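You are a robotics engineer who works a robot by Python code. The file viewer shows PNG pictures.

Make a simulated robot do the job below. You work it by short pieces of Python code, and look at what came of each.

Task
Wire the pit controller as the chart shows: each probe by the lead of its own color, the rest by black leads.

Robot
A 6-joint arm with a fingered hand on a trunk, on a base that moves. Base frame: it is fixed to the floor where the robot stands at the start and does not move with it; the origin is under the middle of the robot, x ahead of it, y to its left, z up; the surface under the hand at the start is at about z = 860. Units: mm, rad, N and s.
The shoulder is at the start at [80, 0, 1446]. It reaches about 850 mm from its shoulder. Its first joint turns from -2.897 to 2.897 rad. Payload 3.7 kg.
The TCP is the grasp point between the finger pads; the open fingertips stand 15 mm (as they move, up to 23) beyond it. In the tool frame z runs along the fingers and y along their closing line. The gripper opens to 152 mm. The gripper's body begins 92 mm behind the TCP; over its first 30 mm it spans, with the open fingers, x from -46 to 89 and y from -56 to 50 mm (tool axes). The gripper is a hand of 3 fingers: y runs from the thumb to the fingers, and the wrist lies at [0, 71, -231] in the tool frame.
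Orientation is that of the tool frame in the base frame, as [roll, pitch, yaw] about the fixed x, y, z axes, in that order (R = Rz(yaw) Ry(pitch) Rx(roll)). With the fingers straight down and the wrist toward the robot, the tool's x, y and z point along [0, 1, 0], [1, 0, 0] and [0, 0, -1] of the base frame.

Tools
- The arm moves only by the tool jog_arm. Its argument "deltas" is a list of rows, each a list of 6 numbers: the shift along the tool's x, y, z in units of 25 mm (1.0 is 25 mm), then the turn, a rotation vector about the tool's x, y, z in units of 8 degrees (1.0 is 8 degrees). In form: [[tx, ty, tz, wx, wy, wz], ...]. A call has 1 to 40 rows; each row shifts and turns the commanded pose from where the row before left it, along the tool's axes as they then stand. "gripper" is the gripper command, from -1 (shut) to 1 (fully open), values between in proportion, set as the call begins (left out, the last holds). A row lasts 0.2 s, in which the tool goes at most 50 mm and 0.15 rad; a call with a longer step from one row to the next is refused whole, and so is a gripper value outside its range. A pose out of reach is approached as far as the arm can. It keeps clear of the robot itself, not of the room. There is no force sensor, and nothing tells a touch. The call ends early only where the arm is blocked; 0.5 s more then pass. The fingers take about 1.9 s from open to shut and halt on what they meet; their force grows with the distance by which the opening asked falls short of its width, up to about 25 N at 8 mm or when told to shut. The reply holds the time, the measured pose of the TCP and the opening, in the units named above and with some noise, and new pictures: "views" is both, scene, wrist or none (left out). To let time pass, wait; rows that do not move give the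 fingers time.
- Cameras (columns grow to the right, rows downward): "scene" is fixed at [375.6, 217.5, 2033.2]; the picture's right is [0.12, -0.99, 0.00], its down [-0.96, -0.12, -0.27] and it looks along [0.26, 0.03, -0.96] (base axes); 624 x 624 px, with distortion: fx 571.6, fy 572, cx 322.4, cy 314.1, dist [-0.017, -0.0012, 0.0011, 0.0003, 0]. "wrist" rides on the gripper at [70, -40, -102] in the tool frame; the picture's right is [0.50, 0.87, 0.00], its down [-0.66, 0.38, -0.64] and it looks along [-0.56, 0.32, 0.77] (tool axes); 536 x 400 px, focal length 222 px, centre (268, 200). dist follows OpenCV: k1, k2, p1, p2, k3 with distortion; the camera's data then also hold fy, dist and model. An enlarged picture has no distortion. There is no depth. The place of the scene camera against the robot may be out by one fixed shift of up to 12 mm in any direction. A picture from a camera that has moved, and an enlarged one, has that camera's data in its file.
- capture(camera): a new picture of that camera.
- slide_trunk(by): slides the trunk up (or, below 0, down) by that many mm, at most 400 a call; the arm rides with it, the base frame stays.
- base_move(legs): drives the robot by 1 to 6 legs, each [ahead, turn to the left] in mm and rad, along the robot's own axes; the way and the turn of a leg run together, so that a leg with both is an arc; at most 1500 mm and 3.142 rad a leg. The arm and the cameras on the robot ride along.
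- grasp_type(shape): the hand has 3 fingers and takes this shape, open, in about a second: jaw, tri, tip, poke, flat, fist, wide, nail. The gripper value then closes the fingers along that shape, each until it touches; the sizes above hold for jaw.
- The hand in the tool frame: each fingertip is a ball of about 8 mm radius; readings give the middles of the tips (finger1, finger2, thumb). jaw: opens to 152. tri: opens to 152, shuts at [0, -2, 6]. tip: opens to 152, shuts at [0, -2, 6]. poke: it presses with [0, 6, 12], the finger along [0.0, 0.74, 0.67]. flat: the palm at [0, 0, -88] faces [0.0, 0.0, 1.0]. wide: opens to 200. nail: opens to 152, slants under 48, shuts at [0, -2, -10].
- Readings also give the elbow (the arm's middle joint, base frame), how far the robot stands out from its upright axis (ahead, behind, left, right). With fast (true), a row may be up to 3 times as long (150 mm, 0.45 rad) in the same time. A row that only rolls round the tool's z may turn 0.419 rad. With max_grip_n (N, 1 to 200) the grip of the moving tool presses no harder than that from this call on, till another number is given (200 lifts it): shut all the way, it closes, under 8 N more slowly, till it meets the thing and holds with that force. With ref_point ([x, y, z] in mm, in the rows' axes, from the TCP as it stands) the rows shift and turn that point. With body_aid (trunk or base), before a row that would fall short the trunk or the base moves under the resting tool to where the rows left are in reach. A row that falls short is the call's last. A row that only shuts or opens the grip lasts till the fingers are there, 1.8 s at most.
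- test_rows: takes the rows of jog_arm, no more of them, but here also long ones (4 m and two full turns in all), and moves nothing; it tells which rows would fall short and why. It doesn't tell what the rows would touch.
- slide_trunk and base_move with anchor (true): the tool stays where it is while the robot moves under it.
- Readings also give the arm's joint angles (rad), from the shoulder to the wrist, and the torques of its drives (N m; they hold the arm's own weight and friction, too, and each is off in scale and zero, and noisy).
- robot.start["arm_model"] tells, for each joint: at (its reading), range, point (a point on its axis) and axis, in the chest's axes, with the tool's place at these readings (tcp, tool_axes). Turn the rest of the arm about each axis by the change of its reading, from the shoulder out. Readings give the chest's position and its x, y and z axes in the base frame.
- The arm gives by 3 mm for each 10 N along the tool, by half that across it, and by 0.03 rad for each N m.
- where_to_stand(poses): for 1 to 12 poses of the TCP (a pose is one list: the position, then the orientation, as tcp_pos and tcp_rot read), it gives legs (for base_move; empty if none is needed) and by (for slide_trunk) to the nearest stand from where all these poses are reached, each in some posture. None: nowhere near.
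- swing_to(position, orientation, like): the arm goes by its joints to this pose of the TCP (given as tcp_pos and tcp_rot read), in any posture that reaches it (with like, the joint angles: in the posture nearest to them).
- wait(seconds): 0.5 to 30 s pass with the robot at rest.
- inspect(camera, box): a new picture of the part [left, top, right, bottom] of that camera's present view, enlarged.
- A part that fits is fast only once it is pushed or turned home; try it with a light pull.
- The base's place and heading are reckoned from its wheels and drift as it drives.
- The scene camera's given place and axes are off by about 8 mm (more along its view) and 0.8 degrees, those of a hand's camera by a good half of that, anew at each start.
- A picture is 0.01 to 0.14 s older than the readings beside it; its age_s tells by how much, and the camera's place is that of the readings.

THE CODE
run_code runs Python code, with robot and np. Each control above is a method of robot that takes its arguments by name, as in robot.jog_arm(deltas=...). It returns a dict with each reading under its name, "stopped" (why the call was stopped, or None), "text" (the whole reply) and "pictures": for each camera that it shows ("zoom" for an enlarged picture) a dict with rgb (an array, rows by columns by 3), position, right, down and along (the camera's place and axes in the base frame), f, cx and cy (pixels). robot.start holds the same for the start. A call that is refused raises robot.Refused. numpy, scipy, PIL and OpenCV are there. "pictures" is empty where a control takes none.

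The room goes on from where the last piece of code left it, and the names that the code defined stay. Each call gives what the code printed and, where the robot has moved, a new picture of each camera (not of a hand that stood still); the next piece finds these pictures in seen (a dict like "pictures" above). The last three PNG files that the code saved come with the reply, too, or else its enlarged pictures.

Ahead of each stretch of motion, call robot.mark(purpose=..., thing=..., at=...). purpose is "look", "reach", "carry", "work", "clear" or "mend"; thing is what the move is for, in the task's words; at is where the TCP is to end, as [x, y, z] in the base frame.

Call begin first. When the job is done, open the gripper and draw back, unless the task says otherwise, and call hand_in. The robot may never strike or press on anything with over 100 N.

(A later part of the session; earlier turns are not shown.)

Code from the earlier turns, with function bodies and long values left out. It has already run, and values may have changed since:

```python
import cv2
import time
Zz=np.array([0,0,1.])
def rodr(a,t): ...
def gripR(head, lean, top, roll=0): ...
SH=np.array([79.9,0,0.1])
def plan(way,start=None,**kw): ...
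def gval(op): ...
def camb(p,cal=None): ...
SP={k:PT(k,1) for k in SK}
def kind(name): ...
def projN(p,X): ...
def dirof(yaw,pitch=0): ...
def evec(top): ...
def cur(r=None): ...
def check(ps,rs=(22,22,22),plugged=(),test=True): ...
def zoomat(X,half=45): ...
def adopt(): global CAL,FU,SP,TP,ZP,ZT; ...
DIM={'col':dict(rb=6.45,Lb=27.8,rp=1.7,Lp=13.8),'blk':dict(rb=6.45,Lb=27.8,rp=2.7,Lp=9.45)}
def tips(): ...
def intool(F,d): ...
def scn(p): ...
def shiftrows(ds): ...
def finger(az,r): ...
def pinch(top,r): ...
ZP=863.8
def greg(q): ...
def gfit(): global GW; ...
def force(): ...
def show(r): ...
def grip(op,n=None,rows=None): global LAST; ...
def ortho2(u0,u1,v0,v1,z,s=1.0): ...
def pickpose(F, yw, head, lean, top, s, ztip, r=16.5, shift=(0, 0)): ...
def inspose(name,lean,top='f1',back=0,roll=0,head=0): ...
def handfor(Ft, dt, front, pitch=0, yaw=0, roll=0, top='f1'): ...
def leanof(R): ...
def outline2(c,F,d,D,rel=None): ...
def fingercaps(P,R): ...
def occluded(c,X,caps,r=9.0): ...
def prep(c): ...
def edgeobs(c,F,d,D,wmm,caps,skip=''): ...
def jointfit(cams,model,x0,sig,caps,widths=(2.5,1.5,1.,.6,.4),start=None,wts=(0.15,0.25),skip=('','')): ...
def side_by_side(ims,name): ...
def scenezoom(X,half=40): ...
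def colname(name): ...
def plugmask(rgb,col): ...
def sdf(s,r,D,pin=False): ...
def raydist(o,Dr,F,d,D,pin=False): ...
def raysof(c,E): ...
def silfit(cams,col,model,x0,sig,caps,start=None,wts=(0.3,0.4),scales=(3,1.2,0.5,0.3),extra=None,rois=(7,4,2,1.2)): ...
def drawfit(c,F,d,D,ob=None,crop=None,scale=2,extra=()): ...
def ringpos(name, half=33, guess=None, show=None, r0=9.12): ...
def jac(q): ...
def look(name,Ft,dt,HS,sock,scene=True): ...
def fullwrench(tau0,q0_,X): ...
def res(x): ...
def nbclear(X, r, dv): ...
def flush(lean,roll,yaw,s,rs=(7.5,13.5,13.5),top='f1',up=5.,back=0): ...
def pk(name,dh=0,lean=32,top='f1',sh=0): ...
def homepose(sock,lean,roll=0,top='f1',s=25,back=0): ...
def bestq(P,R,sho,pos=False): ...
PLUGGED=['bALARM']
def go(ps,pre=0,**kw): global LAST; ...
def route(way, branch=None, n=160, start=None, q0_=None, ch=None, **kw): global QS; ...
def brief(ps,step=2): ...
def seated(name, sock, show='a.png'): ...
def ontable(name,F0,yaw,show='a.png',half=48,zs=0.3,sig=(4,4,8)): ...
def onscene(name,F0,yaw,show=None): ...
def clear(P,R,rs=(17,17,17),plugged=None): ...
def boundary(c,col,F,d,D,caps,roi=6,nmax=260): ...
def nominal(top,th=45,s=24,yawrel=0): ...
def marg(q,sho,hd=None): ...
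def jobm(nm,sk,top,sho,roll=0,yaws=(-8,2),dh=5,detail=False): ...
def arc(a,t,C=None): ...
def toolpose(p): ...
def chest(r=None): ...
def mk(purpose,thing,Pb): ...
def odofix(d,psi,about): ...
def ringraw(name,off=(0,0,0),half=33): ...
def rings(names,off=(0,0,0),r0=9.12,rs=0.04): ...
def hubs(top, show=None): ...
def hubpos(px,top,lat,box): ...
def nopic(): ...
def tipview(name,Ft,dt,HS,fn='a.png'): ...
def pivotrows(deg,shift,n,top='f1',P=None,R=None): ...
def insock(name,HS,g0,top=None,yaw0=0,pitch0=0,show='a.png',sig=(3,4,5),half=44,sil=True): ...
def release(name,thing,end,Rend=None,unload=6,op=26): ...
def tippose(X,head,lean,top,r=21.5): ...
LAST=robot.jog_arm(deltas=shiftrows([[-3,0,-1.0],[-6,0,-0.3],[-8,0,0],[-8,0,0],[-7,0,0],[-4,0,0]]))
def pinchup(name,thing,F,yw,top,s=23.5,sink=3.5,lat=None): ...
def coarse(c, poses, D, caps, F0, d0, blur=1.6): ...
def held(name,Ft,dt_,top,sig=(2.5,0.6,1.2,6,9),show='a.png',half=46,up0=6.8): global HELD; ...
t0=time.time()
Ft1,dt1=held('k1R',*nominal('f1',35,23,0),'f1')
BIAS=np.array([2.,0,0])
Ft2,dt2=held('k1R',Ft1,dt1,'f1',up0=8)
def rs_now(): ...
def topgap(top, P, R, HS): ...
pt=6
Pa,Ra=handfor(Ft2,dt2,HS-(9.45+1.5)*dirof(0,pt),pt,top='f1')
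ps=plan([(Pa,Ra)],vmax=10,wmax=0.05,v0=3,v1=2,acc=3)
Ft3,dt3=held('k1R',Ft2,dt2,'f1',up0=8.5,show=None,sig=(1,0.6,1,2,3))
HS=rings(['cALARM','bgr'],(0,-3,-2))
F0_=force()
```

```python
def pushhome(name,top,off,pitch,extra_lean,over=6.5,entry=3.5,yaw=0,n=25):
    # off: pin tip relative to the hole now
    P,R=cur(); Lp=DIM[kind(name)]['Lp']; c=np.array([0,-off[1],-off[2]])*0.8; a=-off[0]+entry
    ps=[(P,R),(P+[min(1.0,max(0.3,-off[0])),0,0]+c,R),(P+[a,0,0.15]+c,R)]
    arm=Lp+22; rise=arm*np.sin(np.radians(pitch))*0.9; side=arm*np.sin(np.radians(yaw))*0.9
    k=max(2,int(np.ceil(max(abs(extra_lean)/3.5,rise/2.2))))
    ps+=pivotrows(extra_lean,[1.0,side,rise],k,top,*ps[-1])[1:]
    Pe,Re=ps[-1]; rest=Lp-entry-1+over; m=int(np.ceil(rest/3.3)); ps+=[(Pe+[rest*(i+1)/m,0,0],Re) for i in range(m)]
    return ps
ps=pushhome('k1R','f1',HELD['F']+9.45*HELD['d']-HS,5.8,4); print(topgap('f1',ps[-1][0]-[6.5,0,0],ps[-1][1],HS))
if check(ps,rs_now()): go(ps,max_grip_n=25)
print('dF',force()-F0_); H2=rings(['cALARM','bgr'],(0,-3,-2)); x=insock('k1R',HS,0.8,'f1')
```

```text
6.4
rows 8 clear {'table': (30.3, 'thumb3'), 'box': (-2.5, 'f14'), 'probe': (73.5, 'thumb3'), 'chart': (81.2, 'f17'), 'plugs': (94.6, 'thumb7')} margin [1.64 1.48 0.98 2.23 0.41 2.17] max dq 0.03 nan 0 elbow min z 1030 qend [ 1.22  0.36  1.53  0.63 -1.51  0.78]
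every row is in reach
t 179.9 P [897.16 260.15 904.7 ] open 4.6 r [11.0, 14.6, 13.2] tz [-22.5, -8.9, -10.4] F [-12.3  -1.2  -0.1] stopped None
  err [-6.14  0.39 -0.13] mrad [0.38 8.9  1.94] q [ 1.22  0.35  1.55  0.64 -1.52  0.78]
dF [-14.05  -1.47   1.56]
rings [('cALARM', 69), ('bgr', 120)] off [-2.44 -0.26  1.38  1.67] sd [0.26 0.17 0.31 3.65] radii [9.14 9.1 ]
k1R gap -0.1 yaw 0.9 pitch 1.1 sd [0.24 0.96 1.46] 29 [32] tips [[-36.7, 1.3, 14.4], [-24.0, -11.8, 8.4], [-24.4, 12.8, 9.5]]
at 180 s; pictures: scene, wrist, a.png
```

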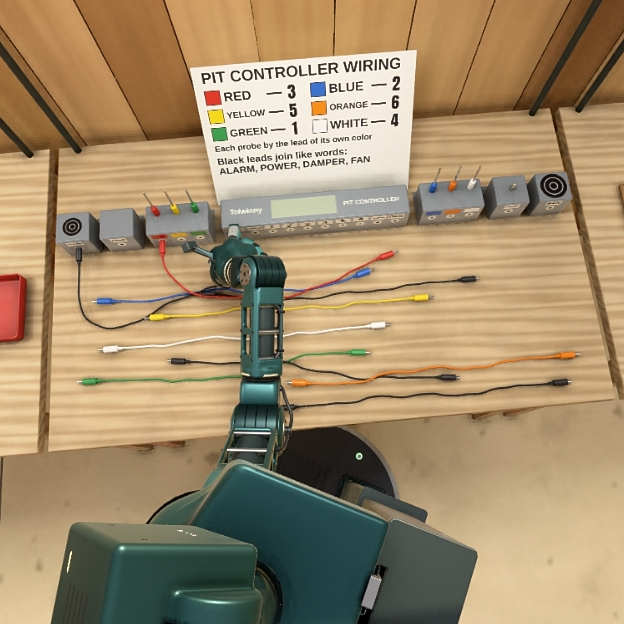

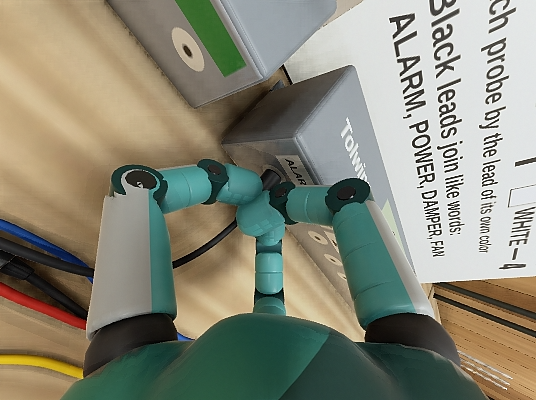

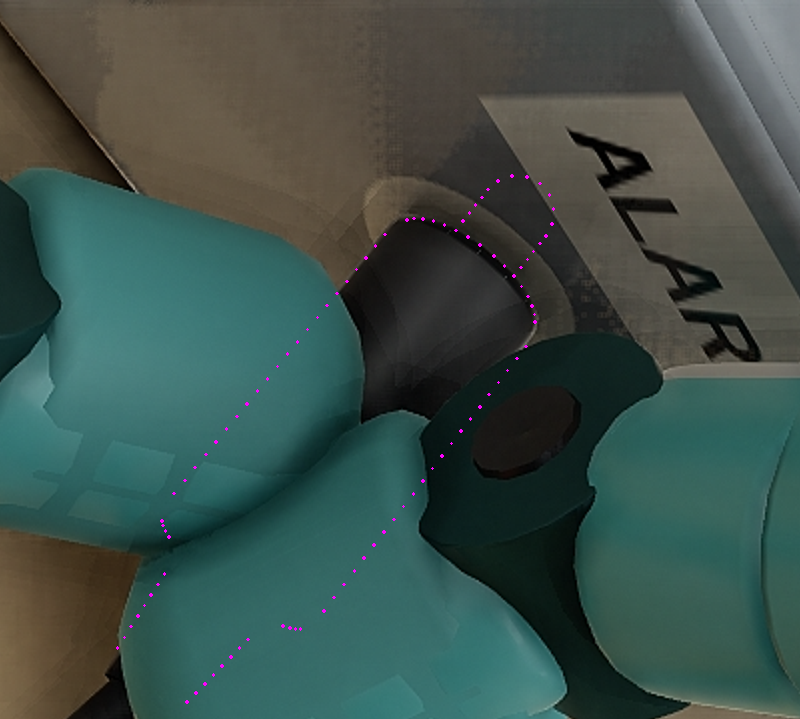

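```python
def release(name,thing,top,end,Rend=None,unload=5.5,op=26,lean=0):
    P,R=cur(); ps0=pivotrows(lean,[-unload-1,0,0],2,top); P1,R1=ps0[-1]; Rend=R1 if Rend is None else Rend
    ps=ps0+plan([(P1+[-16,end[1]*0.1,6],R1),(P+np.array(end,float),Rend)],start=ps0[-1],vmax=22,v0=6,v1=8,acc=8)[1:]
    ok=check(ps,(21,21,21)); mk('clear',thing,ps[-1][0])
    if ok: go(ps,gripper=gval(op),max_grip_n=200)
release('k1R','black lead, right plug','f1',[-52,0,32],gripR(0,54,'f1'),lean=12); PLUGGED.append('cALARM')
seated('k1R','cALARM'); ortho2(660,960,-320,640,ZP,1.6).save('b.png')
```

```text
rows 6 clear {'table': (28.0, 'f23'), 'box': (-8.1, 'f12'), 'probe': (73.4, 'f13'), 'chart': (76.4, 'f13'), 'plugs': (94.8, 'thumb7')} margin [1.62 1.3  0.69 2.18 0.43 2.21] max dq 0.11 nan 0 elbow min z 1011 qend [ 1.24  0.17  1.88  0.65 -1.58  0.79]
every row is in reach
t 181.6 P [853.87 259.53 936.57] open 25.8 r [21.1, 20.9, 20.4] tz [-10.8, -9.6, -10.4] F [-0.2 -0.   0.3] stopped None
  err [ 8.71 -0.62 -0.13] mrad [ -7.34 -13.17   1.32] q [ 1.24  0.17  1.86  0.65 -1.56  0.78]
at 182 s; pictures: scene, wrist, a.png, b.png
```

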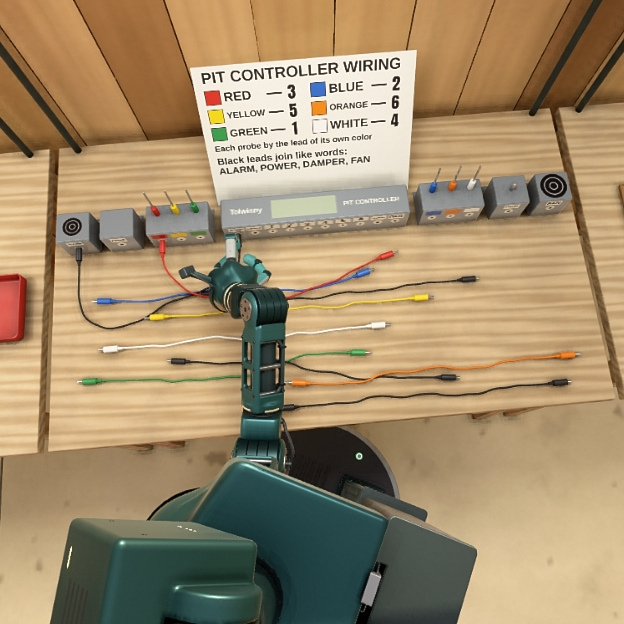

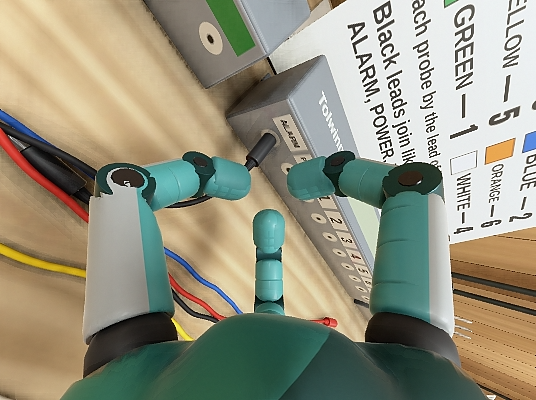

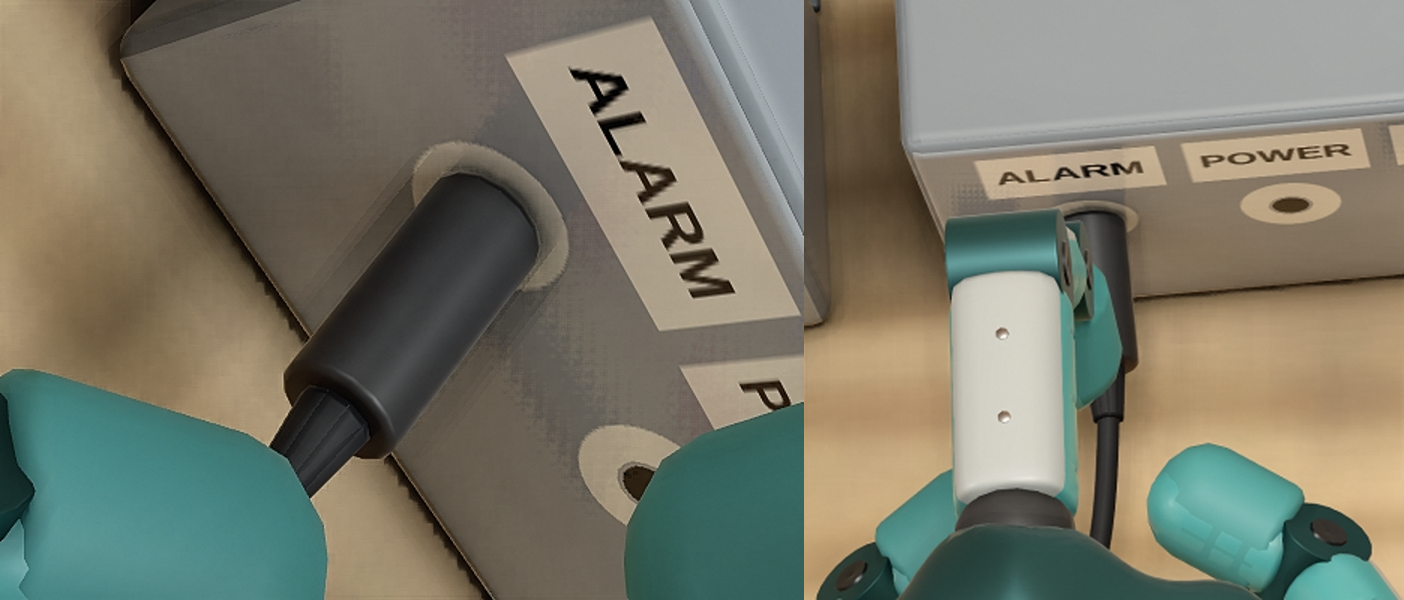

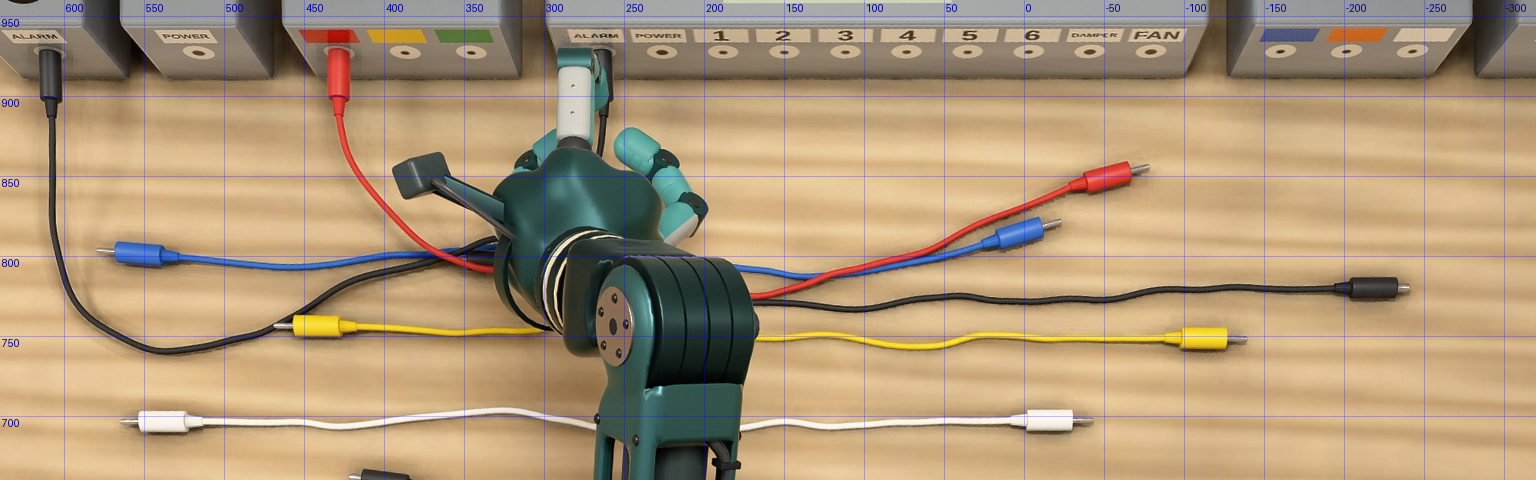

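```python
Fk,yk=onscene('redR',(853,-73),-76)
BIAS=np.array([3.,0,0])
def reach(name,thing,Fk,yk,top,mid,head=None,lean=30,hover=22,branch=-1,opening=26,vmax=42):
    global PH
    PH=pickpose(Fk-BIAS,yk,yk if head is None else head,lean,top,23.5,871); Ph,Rh=PH; P,R=cur(); v=Ph-P; v[2]=0; v/=np.linalg.norm(v)
    way=[(np.array(m,float),None) for m in mid]+[(Ph-18*v+[-3,0,hover+26],Rh),(Ph+[-1,0,hover],Rh)]
    ps=route(way,branch={len(way)-2:branch,len(way)-1:branch},vmax=vmax,v0=8,v1=5,acc=9); brief(ps,3)
    print('at pick',clear(Ph,Rh,(21.5,)*3),bestq(Ph,Rh,chest()[0]+chest()[1]@SH)[0] if False else '')
    if check(ps,(21,21,21)): mk('reach',thing,Ph); go(ps); return True
if reach('redR','red lead, right plug',Fk,yk,'f1',[(835,130,945)]):
    F,yw=ontable('redR',Fk-BIAS,yk); print(F-Fk)
```

```text
redR scene [852.49 -65.62 -75.9 ] [439] [279] edge [852.71 -65.5  -75.51] 67 64
[(854, 260, 937, 55), (848, 235, 940, 51), (839, 182, 944, 45), (835, 113, 945, 40), (841, 11, 932, 33), (845, -50, 898, 30)]
at pick {'table': (2.4, 'f23'), 'box': (11.1, 'thumb7'), 'probe': (103.5, 'f17'), 'chart': (64.2, 'cam'), 'plugs': (227.4, 'palm')} 
rows 16 clear {'table': (24.6, 'f23'), 'box': (12.3, 'thumb7'), 'probe': (103.3, 'f13'), 'chart': (65.2, 'cam'), 'plugs': (39.3, 'thumb0')} margin [1.25 1.33 0.63 2.22 0.45 1.24] max dq 0.14 nan 0 elbow min z 1014 qend [ 1.62  0.59  1.22  0.32 -1.3   1.7 ]
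every row is in reach
t 185.2 P [841.18 -52.38 887.87] open 26.0 r [22.3, 21.1, 20.4] tz [-10.3, -10.0, -10.4] F [ 1.8 -1.1 -1.3] stopped None
  err [-4.66  2.03 -2.14] mrad [ 1.21  3.44 -3.52] q [ 1.62  0.57  1.25  0.32 -1.31  1.7 ]
redR sil [847.51 -63.7  -79.82 863.2 ] [216] [109] edge [848.21 -63.54 -76.89 863.16] 37 36
[-4.5   1.95 -0.64]
at 185 s; pictures: scene, wrist, a.png
```

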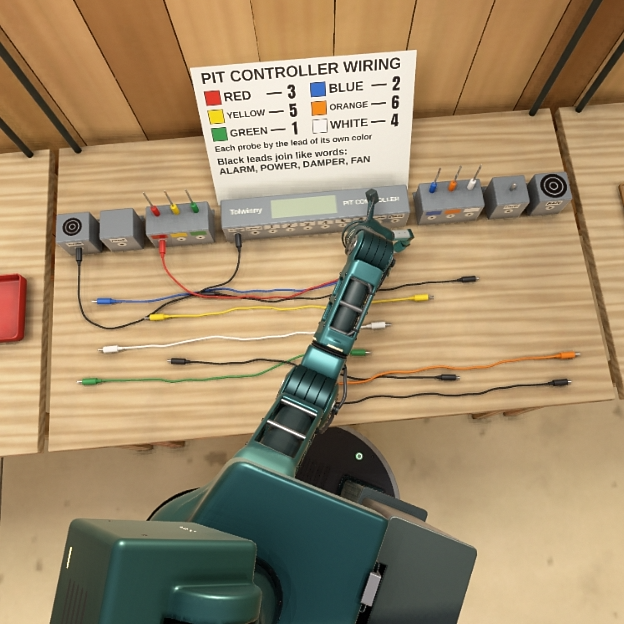

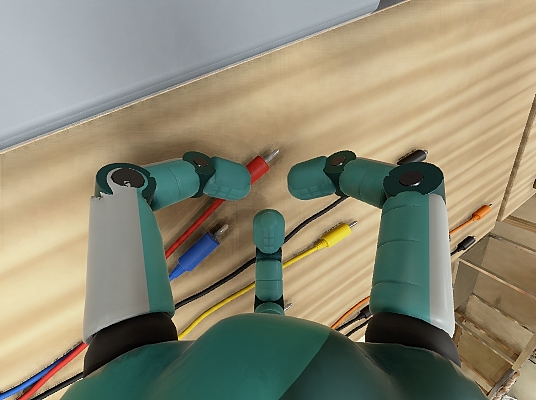

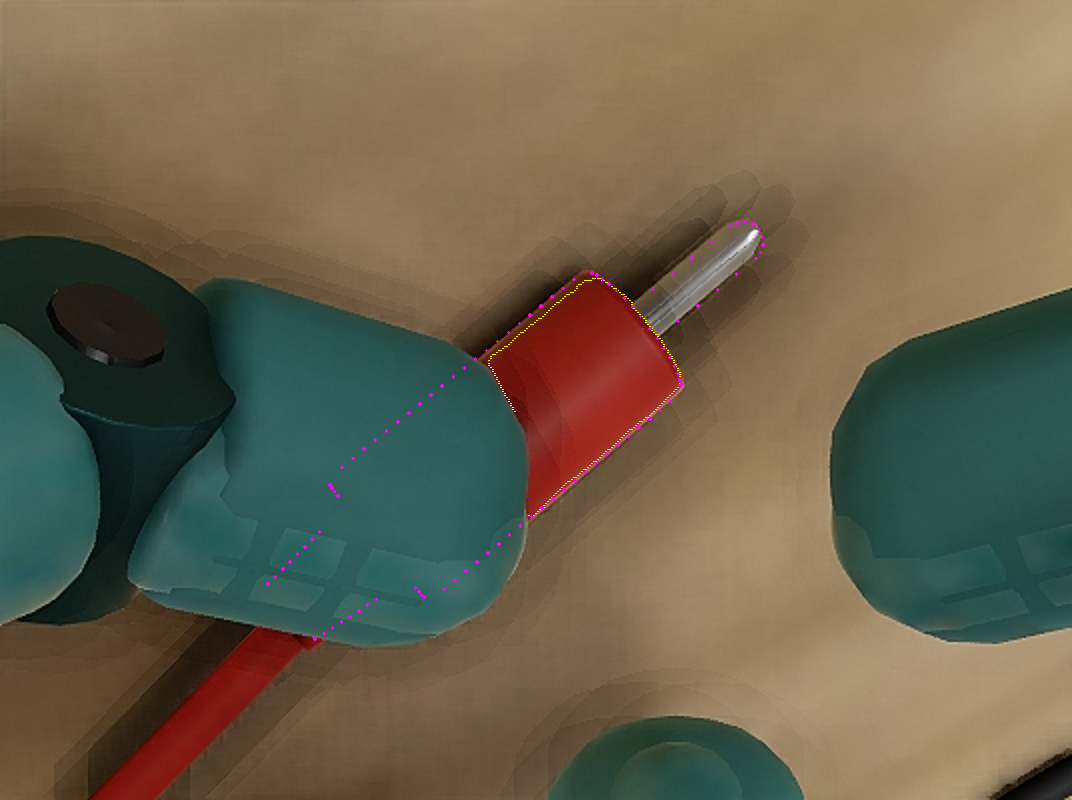

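```python
def land(name,F,yw,top,head=None,lean=30,zt=872,shift=(0,0),s=23.5,show='b.png'):
    Ph,Rh=pickpose(F,yw,yw if head is None else head,lean,top,s,zt,shift=shift)
    ps=plan([(Ph+[0,0,10],Rh),(Ph,Rh)],vmax=12,v0=5,v1=3,acc=5)
    if check(ps,(21.5,)*3): go(ps)
    F1,yw1=ontable(name,F,yw,show=show); T=tips(); d=dirof(yw1); print('tips',[np.round([(t-F1)@d,(t-F1)@np.cross(Zz,d),t[2]],1).tolist() for t in T]); return F1,yw1
def lift(name,thing,top,dest,dh,dxy=(0,0)):
    P,R=cur(); side=[r for r,nm in zip(rs_now(),('f1','f2','thumb')) if nm!=top]
    if np.mean(side)<12.3: print('nothing held?',side); return None
    mk('carry',thing,dest); M=rodr(Zz,np.radians(dh)); ax=R@np.cross([0,0,1.],evec(top))
    ps=plan([(P+np.r_[0.12*np.array(dxy),13],R),(P+np.r_[dxy,33],M@rodr(ax,0.03)@R)],vmax=14,v0=5,v1=6,acc=4)
    if check(ps,rs_now()): go(ps)
    return held(name,*nominal(top,36,23.5,0),top,up0=8)
BIAS=np.array([4.,-2,0])
F1,yw1=land('redR',F+[0.3,0,0],-76.2,'f1')
```

```text
rows 3 clear {'table': (3.4, 'f23'), 'box': (10.5, 'thumb7'), 'probe': (103.8, 'f17'), 'chart': (63.8, 'cam'), 'plugs': (227.4, 'palm')} margin [1.25 1.58 1.12 2.54 0.7  1.29] max dq 0.04 nan 0 elbow min z 1076 qend [ 1.61  0.58  1.16  0.32 -1.23  1.69]
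every row is in reach
t 186.2 P [846.11 -53.02 870.32] open 26.0 r [22.3, 21.1, 20.4] tz [-10.3, -10.0, -10.4] F [-0.7  0.2 -0.1] stopped None
  err [ 0.33 -0.6   1.31] mrad [1.57 4.29 0.82] q [ 1.61  0.58  1.16  0.32 -1.23  1.69]
redR sil [848.02 -64.48 -76.35 863.21] [368] [240] edge [848.48 -64.39 -75.41 863.34] 55 54
tips [[2.6, 0.2, 890.4], [-25.9, -17.5, 873.9], [-25.9, 18.1, 873.9]]
at 186 s; pictures: scene, wrist, b.png
```

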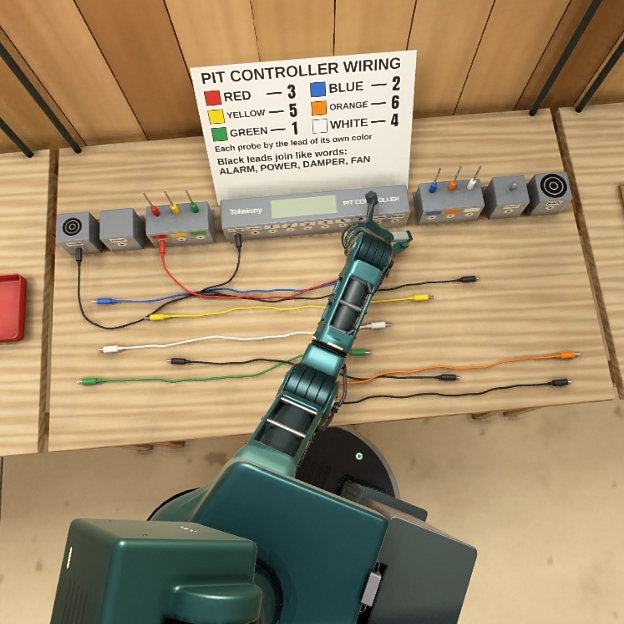

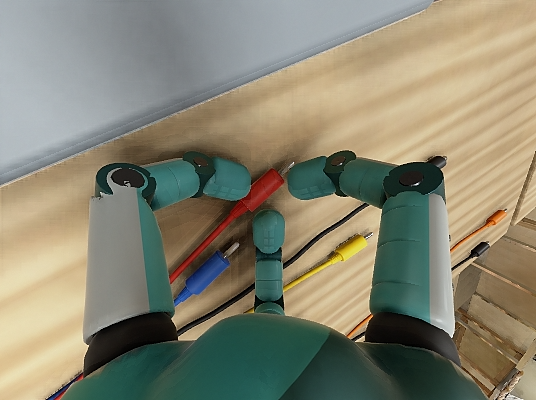

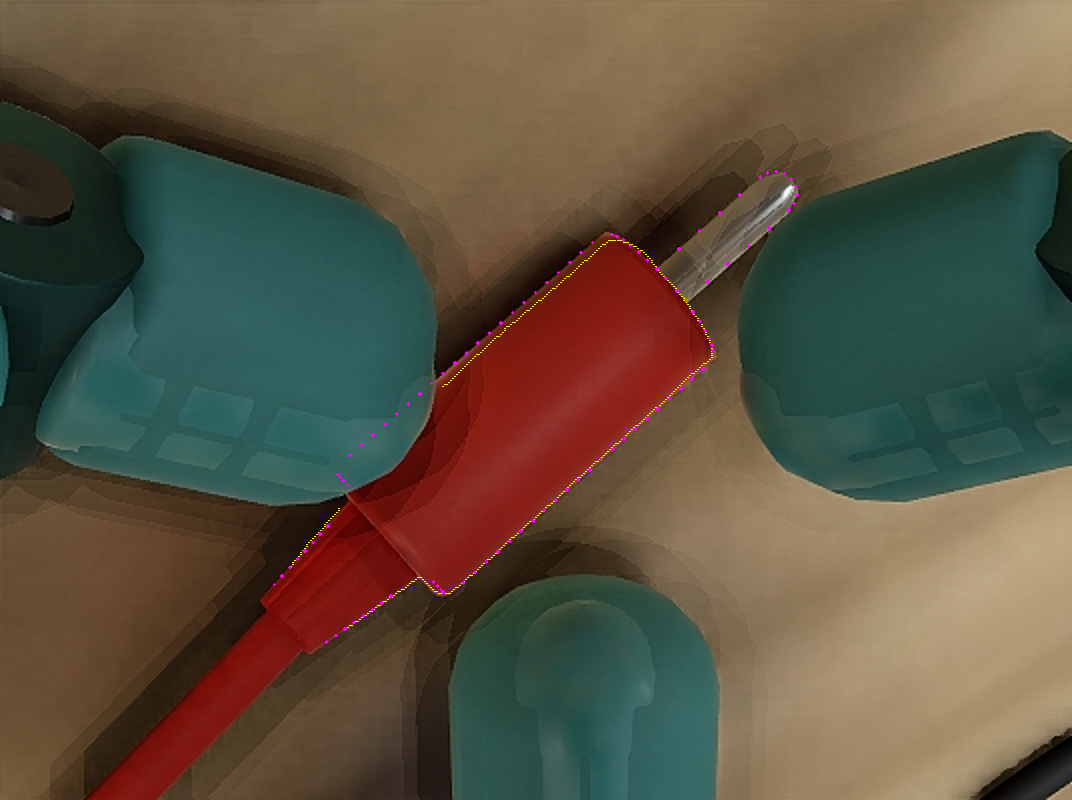

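```python
def pinchup(F,yw,top,s=23.5,zt=868.6,lat=None):
    P,R=cur(); T=[t for t,nm in zip(tips(),('f1','f2','thumb')) if nm!=top]; pc=np.mean(T,0); d=dirof(yw); l=np.cross(Zz,d); sink=pc[2]-zt
    da=(F-pc)@d-2.6-s; dl=(F-pc)@l if lat is None else lat; sh=da*d+dl*l; print('shift',sh,'sink',sink); a=max(0,sink-1.5)
    grip(0,5,shiftrows([sh*0.7+[0,0,-a*0.7],sh*0.3+[0,0,-a*0.3],[0,0,-0.8],[0,0,-0.7],[0,0,0]])); print('tip z',tips()[:,2])
pinchup(F1,yw1,'f1')
r=lift('redR','red lead, right plug','f1',SP['c3']-[20,0,0],6,(-2,8))
if r: Ft1,dt1=r
```

```text
shift [-0.33  0.11  0.  ] sink 5.274857332552756
t 187.6 P [846.57 -52.93 866.44] open 9.4 r [8.6, 14.5, 13.7] tz [-12.9, -9.6, -8.7] F [-0.7 -0.5  4.4] stopped None
tip z [881.91 870.65 870.95]
rows 4 clear {'table': (2.6, 'f23'), 'box': (12.4, 'thumb7'), 'probe': (105.6, 'f17'), 'chart': (63.2, 'cam'), 'plugs': (226.1, 'thb')} margin [1.25 1.58 1.1  2.52 0.65 1.3 ] max dq 0.06 nan 0 elbow min z 1072 qend [ 1.61  0.55  1.31  0.35 -1.36  1.62]
every row is in reach
t 188.8 P [845.78 -48.08 900.1 ] open 9.6 r [10.3, 14.5, 13.7] tz [-11.9, -9.6, -8.7] F [-1.2  0.4  0.8] stopped None
  err [ 1.22 -3.15  0.66] mrad [3.69 3.07 3.39] q [ 1.62  0.56  1.31  0.35 -1.36  1.61]
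redR coarse [-0.02 -0.19  0.86  0.85  4.12] 70 edge [-0.17 -0.37  0.87  0.28  2.99] inl 54 [57] | s 22.1 yaw -69.6 pitch -1.5 th_rel 33.0 yaw_rel 0.3
at 189 s; pictures: scene, wrist, a.png
```

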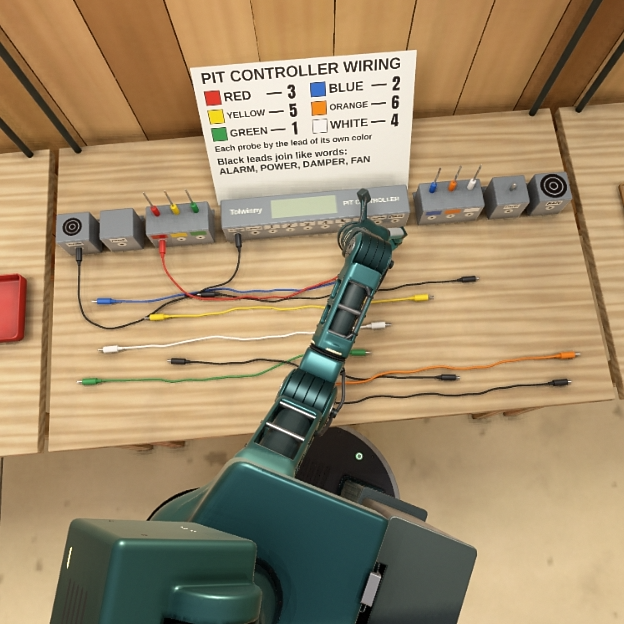

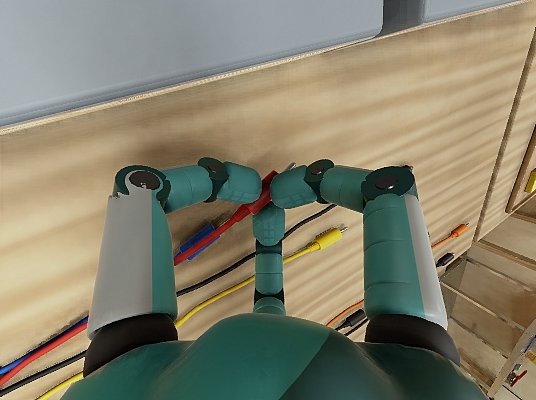

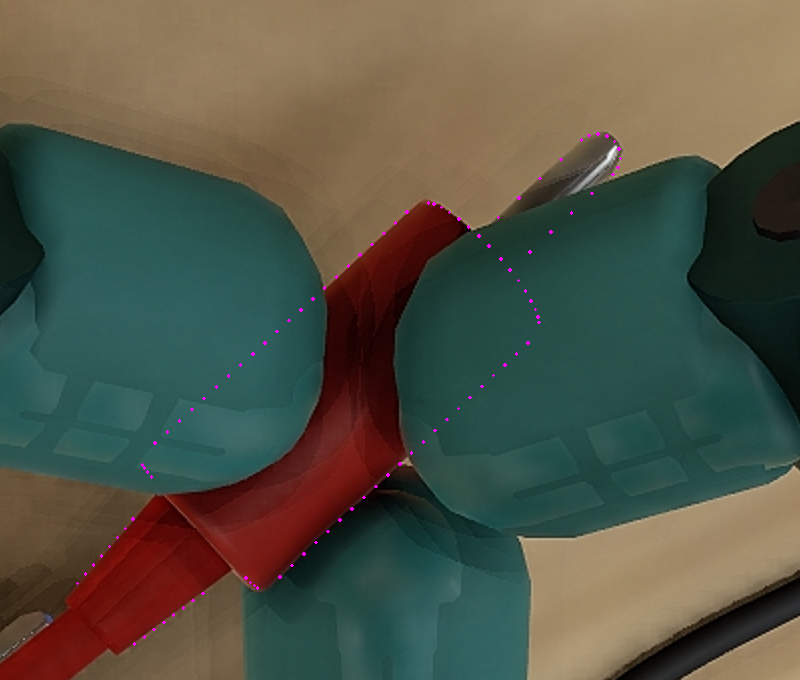

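```python
def carry(name,thing,sock,top,Ft,dt,mid,roll=0,pitch=10,dist=12,n=22,branch=-1,nb=(),off=(0,0,0),vmax=30,up0=8,run=True):
    Lp=DIM[kind(name)]['Lp']; Pa,Ra=handfor(Ft,dt,SP[sock]-BIAS-(Lp+dist)*dirof(0,pitch),pitch,roll=roll,top=top); print('pre',Pa,leanof(Ra))
    P,R=cur(); sv=np.sign(Pa[1]-P[1]); way=list(mid)+[(Pa+[-20,-6*sv,2],Ra),(Pa,Ra)]
    ps=route(way,branch={len(way)-2:branch,len(way)-1:branch},vmax=vmax,wmax=0.12,v0=6,v1=4,acc=6); brief(ps,3)
    if not check(ps,rs_now()) or not run: return None
    mk('carry',thing,Pa); go(ps,max_grip_n=n)
    Ft,dt=held(name,Ft,dt,top,up0=up0,sig=(2.5,0.6,1.3,6,10)); print('r',np.round(rs_now(),1))
    HS=rings([sock]+list(nb),off); print('tip-hole',HELD['F']+Lp*HELD['d']-HS)
    print('top gap at flush by pitch',[(pt,leanof(handfor(Ft,dt,HS,pt,roll=roll,top=top)[1]),topgap(top,*handfor(Ft,dt,HS,pt,roll=roll,top=top),HS)) for pt in (0,6,12,18)])
    return Ft,dt,HS
BIAS=np.array([2.5,0,0])
r=carry('redR','red lead, right plug','c3','f1',Ft1,dt1,[(np.array([825,30,922.]),gripR(-36,38,'f1'))],nb=('c2','c1'),off=(0,-3,-2))
if r: Ft2,dt2,HS=r
```

```text
pre [873.39 112.79 893.95] 43.0
[(846, -48, 900, 32), (836, -25, 910, 33), (826, 18, 921, 37), (828, 59, 917, 41), (844, 96, 900, 44), (873, 113, 894, 43)]
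rows 15 clear {'table': (24.9, 'f23'), 'box': (13.2, 'f14'), 'probe': (110.6, 'f17'), 'chart': (70.5, 'cam'), 'plugs': (94.4, 'thumb7')} margin [1.24 1.49 0.87 2.16 0.2  1.39] max dq 0.12 nan 0 elbow min z 1031 qend [ 1.57  0.45  1.4   0.69 -1.76  0.54]
every row is in reach
t 192.4 P [873.36 115.09 891.68] open 6.5 r [5.4, 14.3, 14.0] tz [-11.8, -8.7, -10.0] F [ 2.2 -0.4 -1.4] stopped None
  err [-0.02  2.29 -2.27] mrad [-1.15 -3.55 -0.35] q [ 1.56  0.44  1.4   0.69 -1.75  0.54]
redR coarse [  1.58  -0.58   2.45   4.09 -11.85] 61 edge [  1.71  -0.72   2.46   4.36 -11.93] inl 55 [56] | s 24.8 yaw 4.2 pitch -1.8 th_rel 45.0 yaw_rel 4.5
r [ 5.4 14.3 14. ]
rings [('c3', 107), ('c2', 120), ('c1', 106)] off [-1.43  0.3   0.17  2.27] sd [0.25 0.14 0.25 4.03] radii [9.12 9.09 9.16]
tip-hole [-11.08   4.18 -10.16]
top gap at flush by pitch [(0, 45.0, -7.1), (6, 51.0, -3.5), (12, 56.9, 0.0), (18, 62.9, 3.4)]
at 192 s; pictures: scene, wrist, a.png
```

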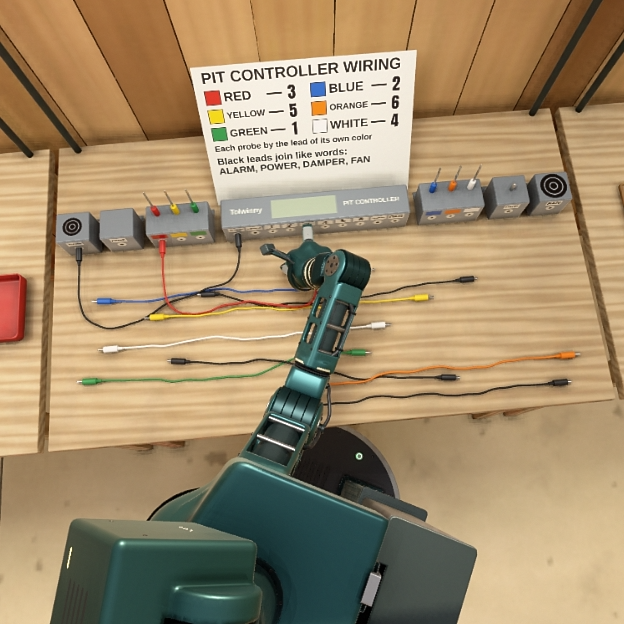

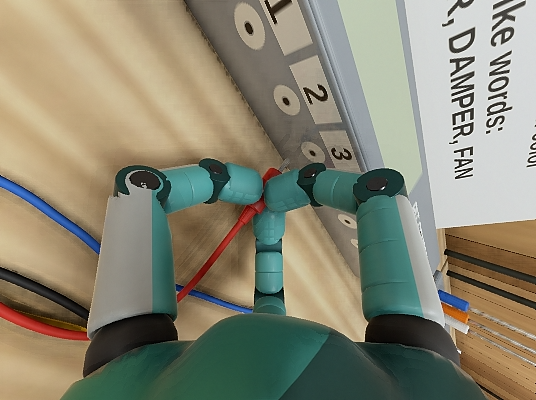

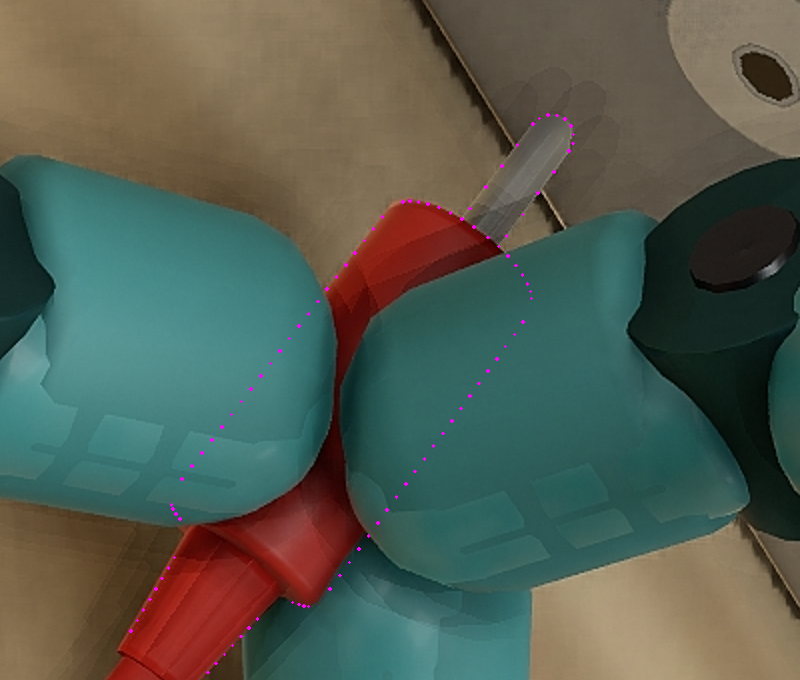

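```python
def mouth(name,thing,sock,top,Ft,dt,HS,pt,roll=0,nb=(),off=(0,0,0),gap=1.8,up0=7):
    global F0_
    Lp=DIM[kind(name)]['Lp']; Pa,Ra=handfor(Ft,dt,HS-(Lp+gap)*dirof(0,pt),pt,roll=roll,top=top); P,R=cur()
    ps=plan([(Pa+[-4,0,-0.3],Ra),(Pa,Ra)],vmax=10,wmax=0.07,v0=3,v1=2,acc=3)
    if not check(ps,rs_now()): return None
    mk('work',thing,Pa+[Lp+gap,0,2]); go(ps)
    Ft,dt=held(name,Ft,dt,top,up0=up0,show=None,sig=(1.2,0.6,1.2,3,4))
    H=rings([sock]+list(nb),off); o=HELD['F']+Lp*HELD['d']-H; w=H-HELD['cams'][0]['position']; w/=np.linalg.norm(w); e=o-o[0]*HELD['d']/HELD['d'][0]; n=np.array([0,-w[2],w[1]]); n/=np.linalg.norm(n)
    print('tip-hole',o,'across the view',round(e@n,2),'top gap now',topgap(top,*cur(),H)); tipview(name,Ft,dt,H); F0_=force()
    return Ft,dt,H,o
Ft3,dt3,HS,o=mouth('redR','red lead, right plug into socket 3','c3','f1',Ft2,dt2,HS,7,nb=('c2','c1'),off=(0,-1,-1),up0=6)
```

```text
rows 5 clear {'table': (22.6, 'f23'), 'box': (13.1, 'f13'), 'probe': (168.7, 'cam'), 'chart': (102.9, 'f17'), 'plugs': (85.7, 'thumb7')} margin [1.29 1.5  1.09 2.12 0.25 2.47] max dq 0.06 nan 0 elbow min z 1033 qend [ 1.57  0.36  1.47  0.74 -1.59  0.5 ]
every row is in reach
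t 193.9 P [880.4  112.39 896.59] open 6.6 r [5.4, 14.3, 14.0] tz [-11.8, -8.7, -10.0] F [ 0.4 -0.6 -0.7] stopped None
  err [-1.85 -0.52 -0.87] mrad [ 1.27 -4.52 -4.85] q [ 1.57  0.35  1.47  0.74 -1.58  0.5 ]
redR coarse [-0.23 -0.31  1.07 -1.13 -1.43] 64 edge [ 0.01 -0.76  0.7  -0.55 -1.03] inl 51 [56] | s 25.0 yaw -0.8 pitch 6.2 th_rel 46.0 yaw_rel 4.0
rings [('c3', 112), ('c2', 120), ('c1', 120)] off [-3.11 -0.32 -0.3   2.23] sd [0.25 0.14 0.24 4.04] radii [9.14 9.08 9.15]
tip-hole [-1.89 -0.36 -1.07] across the view 0.23 top gap now 12.9
at 194 s; pictures: scene, wrist, a.png
```

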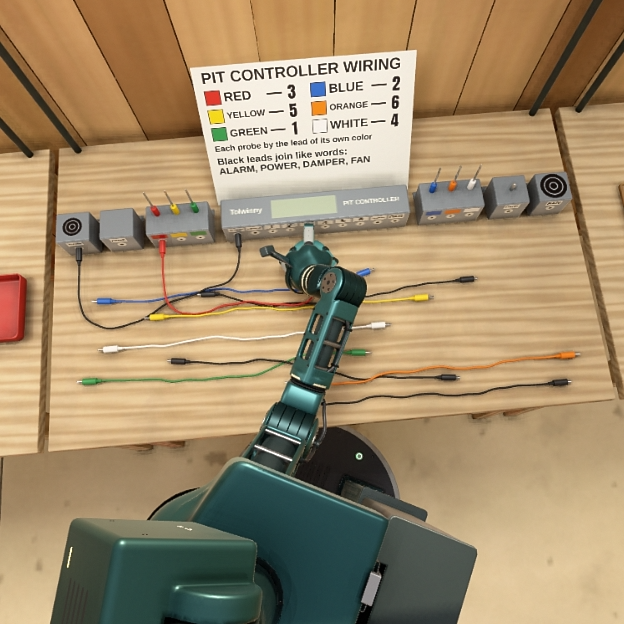

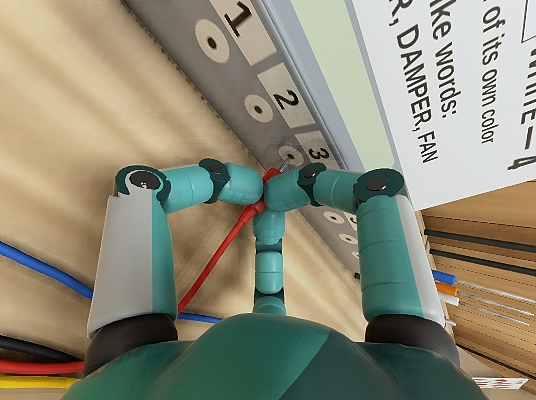

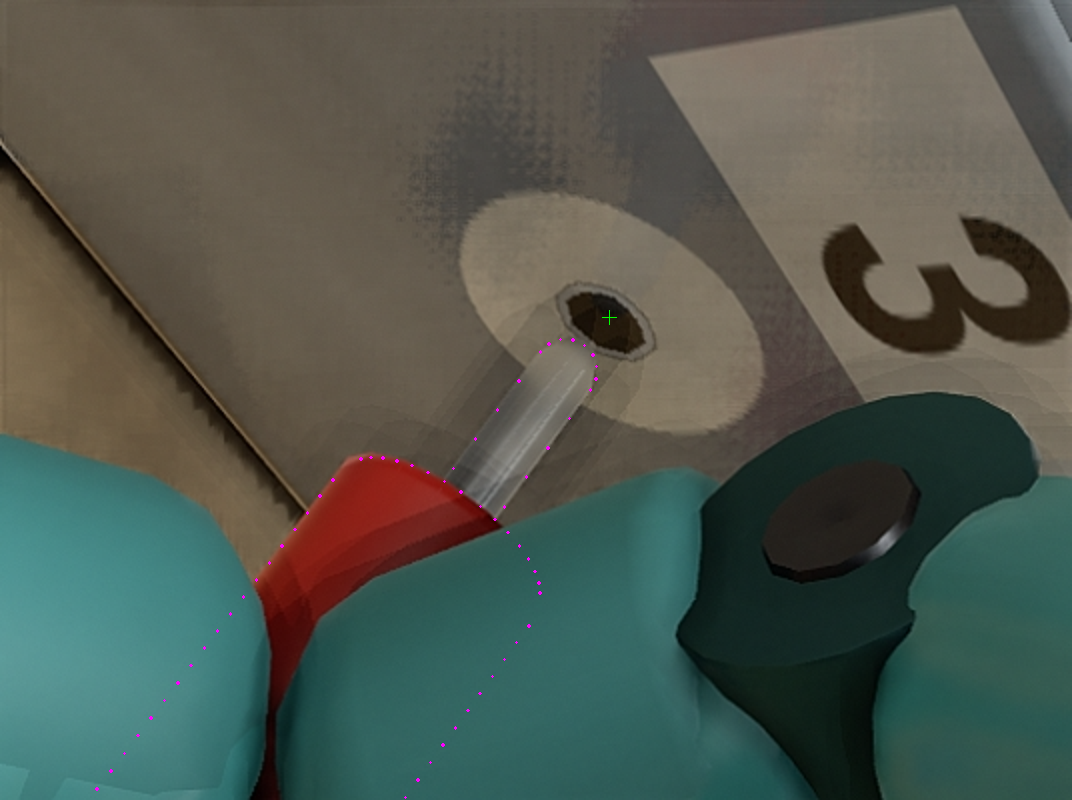

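```python
def enter(name,Ft,dt,HS,o,depth=3.5,k=0.8):
    P,R=cur(); c=np.array([0,-o[1],-o[2]])*k; a=-o[0]+depth; global LAST
    LAST=robot.jog_arm(deltas=shiftrows([c+[a*0.25,0,0],[a*0.4,0,0.1],[a*0.35,0,0.1]])); P2,R2=cur()
    print('moved',P2-P,'dF',force()-F0_,'tip-hole',P2+R2@(Ft+DIM[kind(name)]['Lp']*dt)-HS); tipview(name,Ft,dt,HS)
enter('redR',Ft3,dt3,HS,o)
```

```text
moved [ 6.17 -0.1   0.88] dF [-0.34  0.32 -0.66] tip-hole [ 4.28 -0.46 -0.2 ]
at 195 s; pictures: scene, wrist, a.png
```

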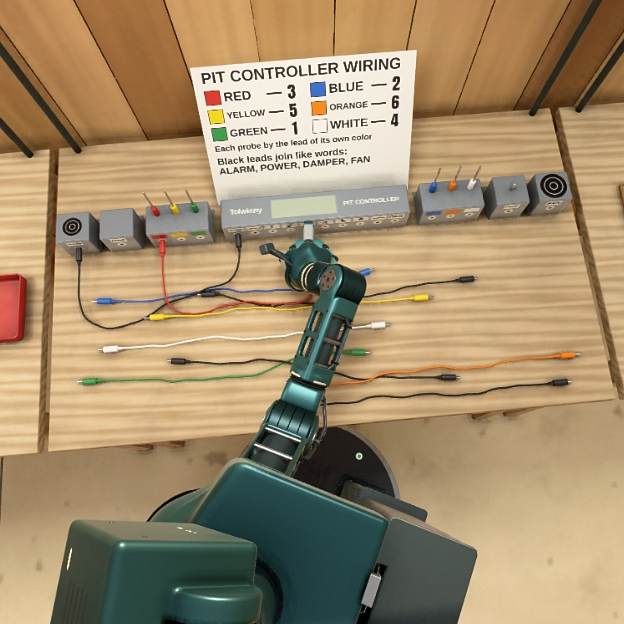

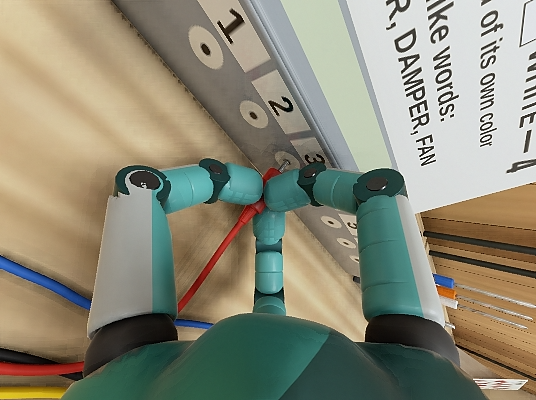

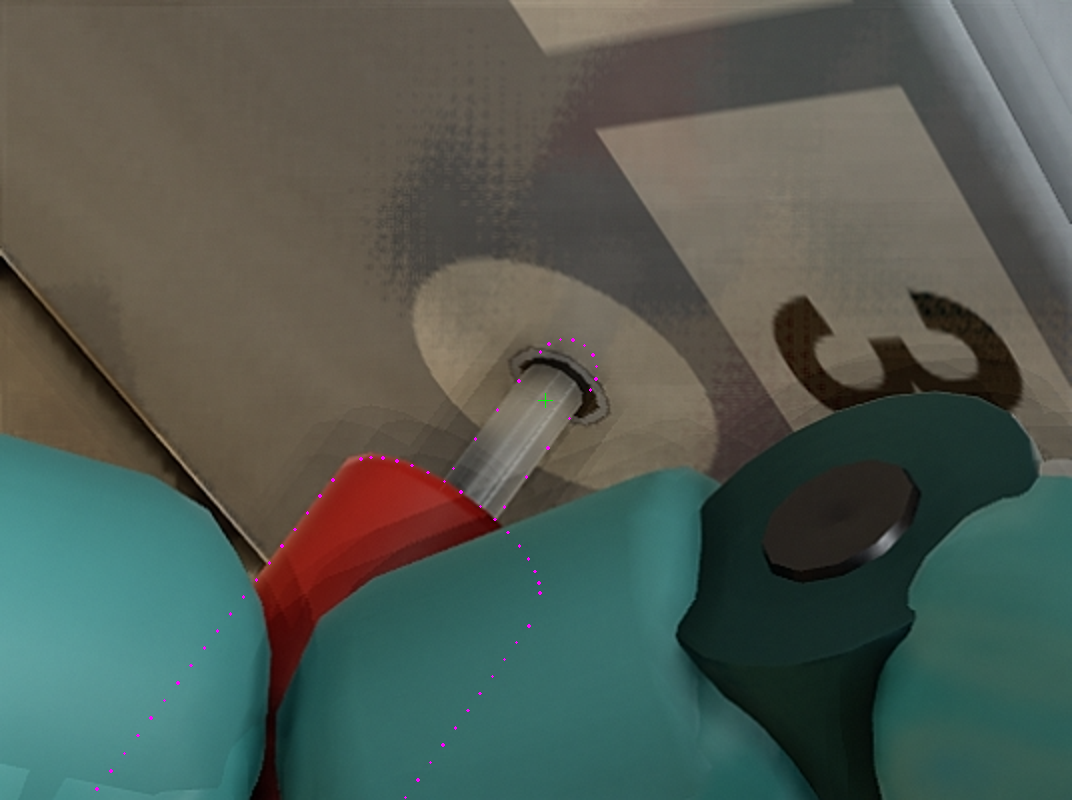

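```python
def home(name,sock,top,HS,depth,pitch,extra_lean,yaw=0,over=6.5,nb=(),off=(0,0,0),n=25):
    Lp=DIM[kind(name)]['Lp']; arm=Lp-depth+24; rise=arm*np.sin(np.radians(pitch)); side=arm*np.sin(np.radians(yaw))
    k=max(2,int(np.ceil(max(abs(extra_lean)/3.5,rise/2.2))))
    ps=pivotrows(extra_lean,[1.0,side,rise],k,top); Pe,Re=ps[-1]; rest=Lp-depth-1+over; m=int(np.ceil(rest/3.3)); ps+=[(Pe+[rest*(i+1)/m,0,0],Re) for i in range(m)]
    print('lean',leanof(Re),'top gap at flush',topgap(top,Pe+[rest-over,0,0],Re,HS))
    if check(ps,rs_now()): go(ps,max_grip_n=n)
    print('dF',force()-F0_); H=rings([sock]+list(nb),off); print('hole moved',H-HS); return insock(name,H,0.8,top)
x=home('redR','c3','f1',HS,3.3,6.2,9,yaw=-0.8,nb=('c2','c1'))
```

```text
lean 61.2 top gap at flush 2.0
rows 8 clear {'table': (24.4, 'f23'), 'box': (-2.6, 'f13'), 'probe': (165.4, 'cam'), 'chart': (87.5, 'f13'), 'plugs': (79.3, 'thumb7')} margin [1.28 1.44 1.09 2.05 0.44 2.5 ] max dq 0.05 nan 0 elbow min z 1026 qend [ 1.57  0.34  1.41  0.81 -1.41  0.36]
every row is in reach
t 197.1 P [897.04 112.87 901.53] open 7.8 r [6.6, 14.1, 13.5] tz [-12.0, -9.6, -11.4] F [-14.3  -0.4  -0.7] stopped None
  err [-5.8   1.03 -1.28] mrad [-1.5  12.21  1.52] q [ 1.57  0.33  1.42  0.8  -1.43  0.37]
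dF [-14.75   0.21  -0.03]
rings [('c3', 61), ('c2', 120), ('c1', 120)] off [-2.32  0.59 -0.21  1.32] sd [0.26 0.15 0.24 4.06] radii [9.18 9.08 9.15]
hole moved [0.77 0.93 0.05]
redR gap 0.2 yaw -1.5 pitch -2.3 sd [0.27 0.67 0.78] 42 [43] tips [[-21.2, -0.6, 15.3], [-25.7, -11.9, 2.4], [-26.0, 12.4, 3.5]]
at 197 s; pictures: scene, wrist, a.png
```

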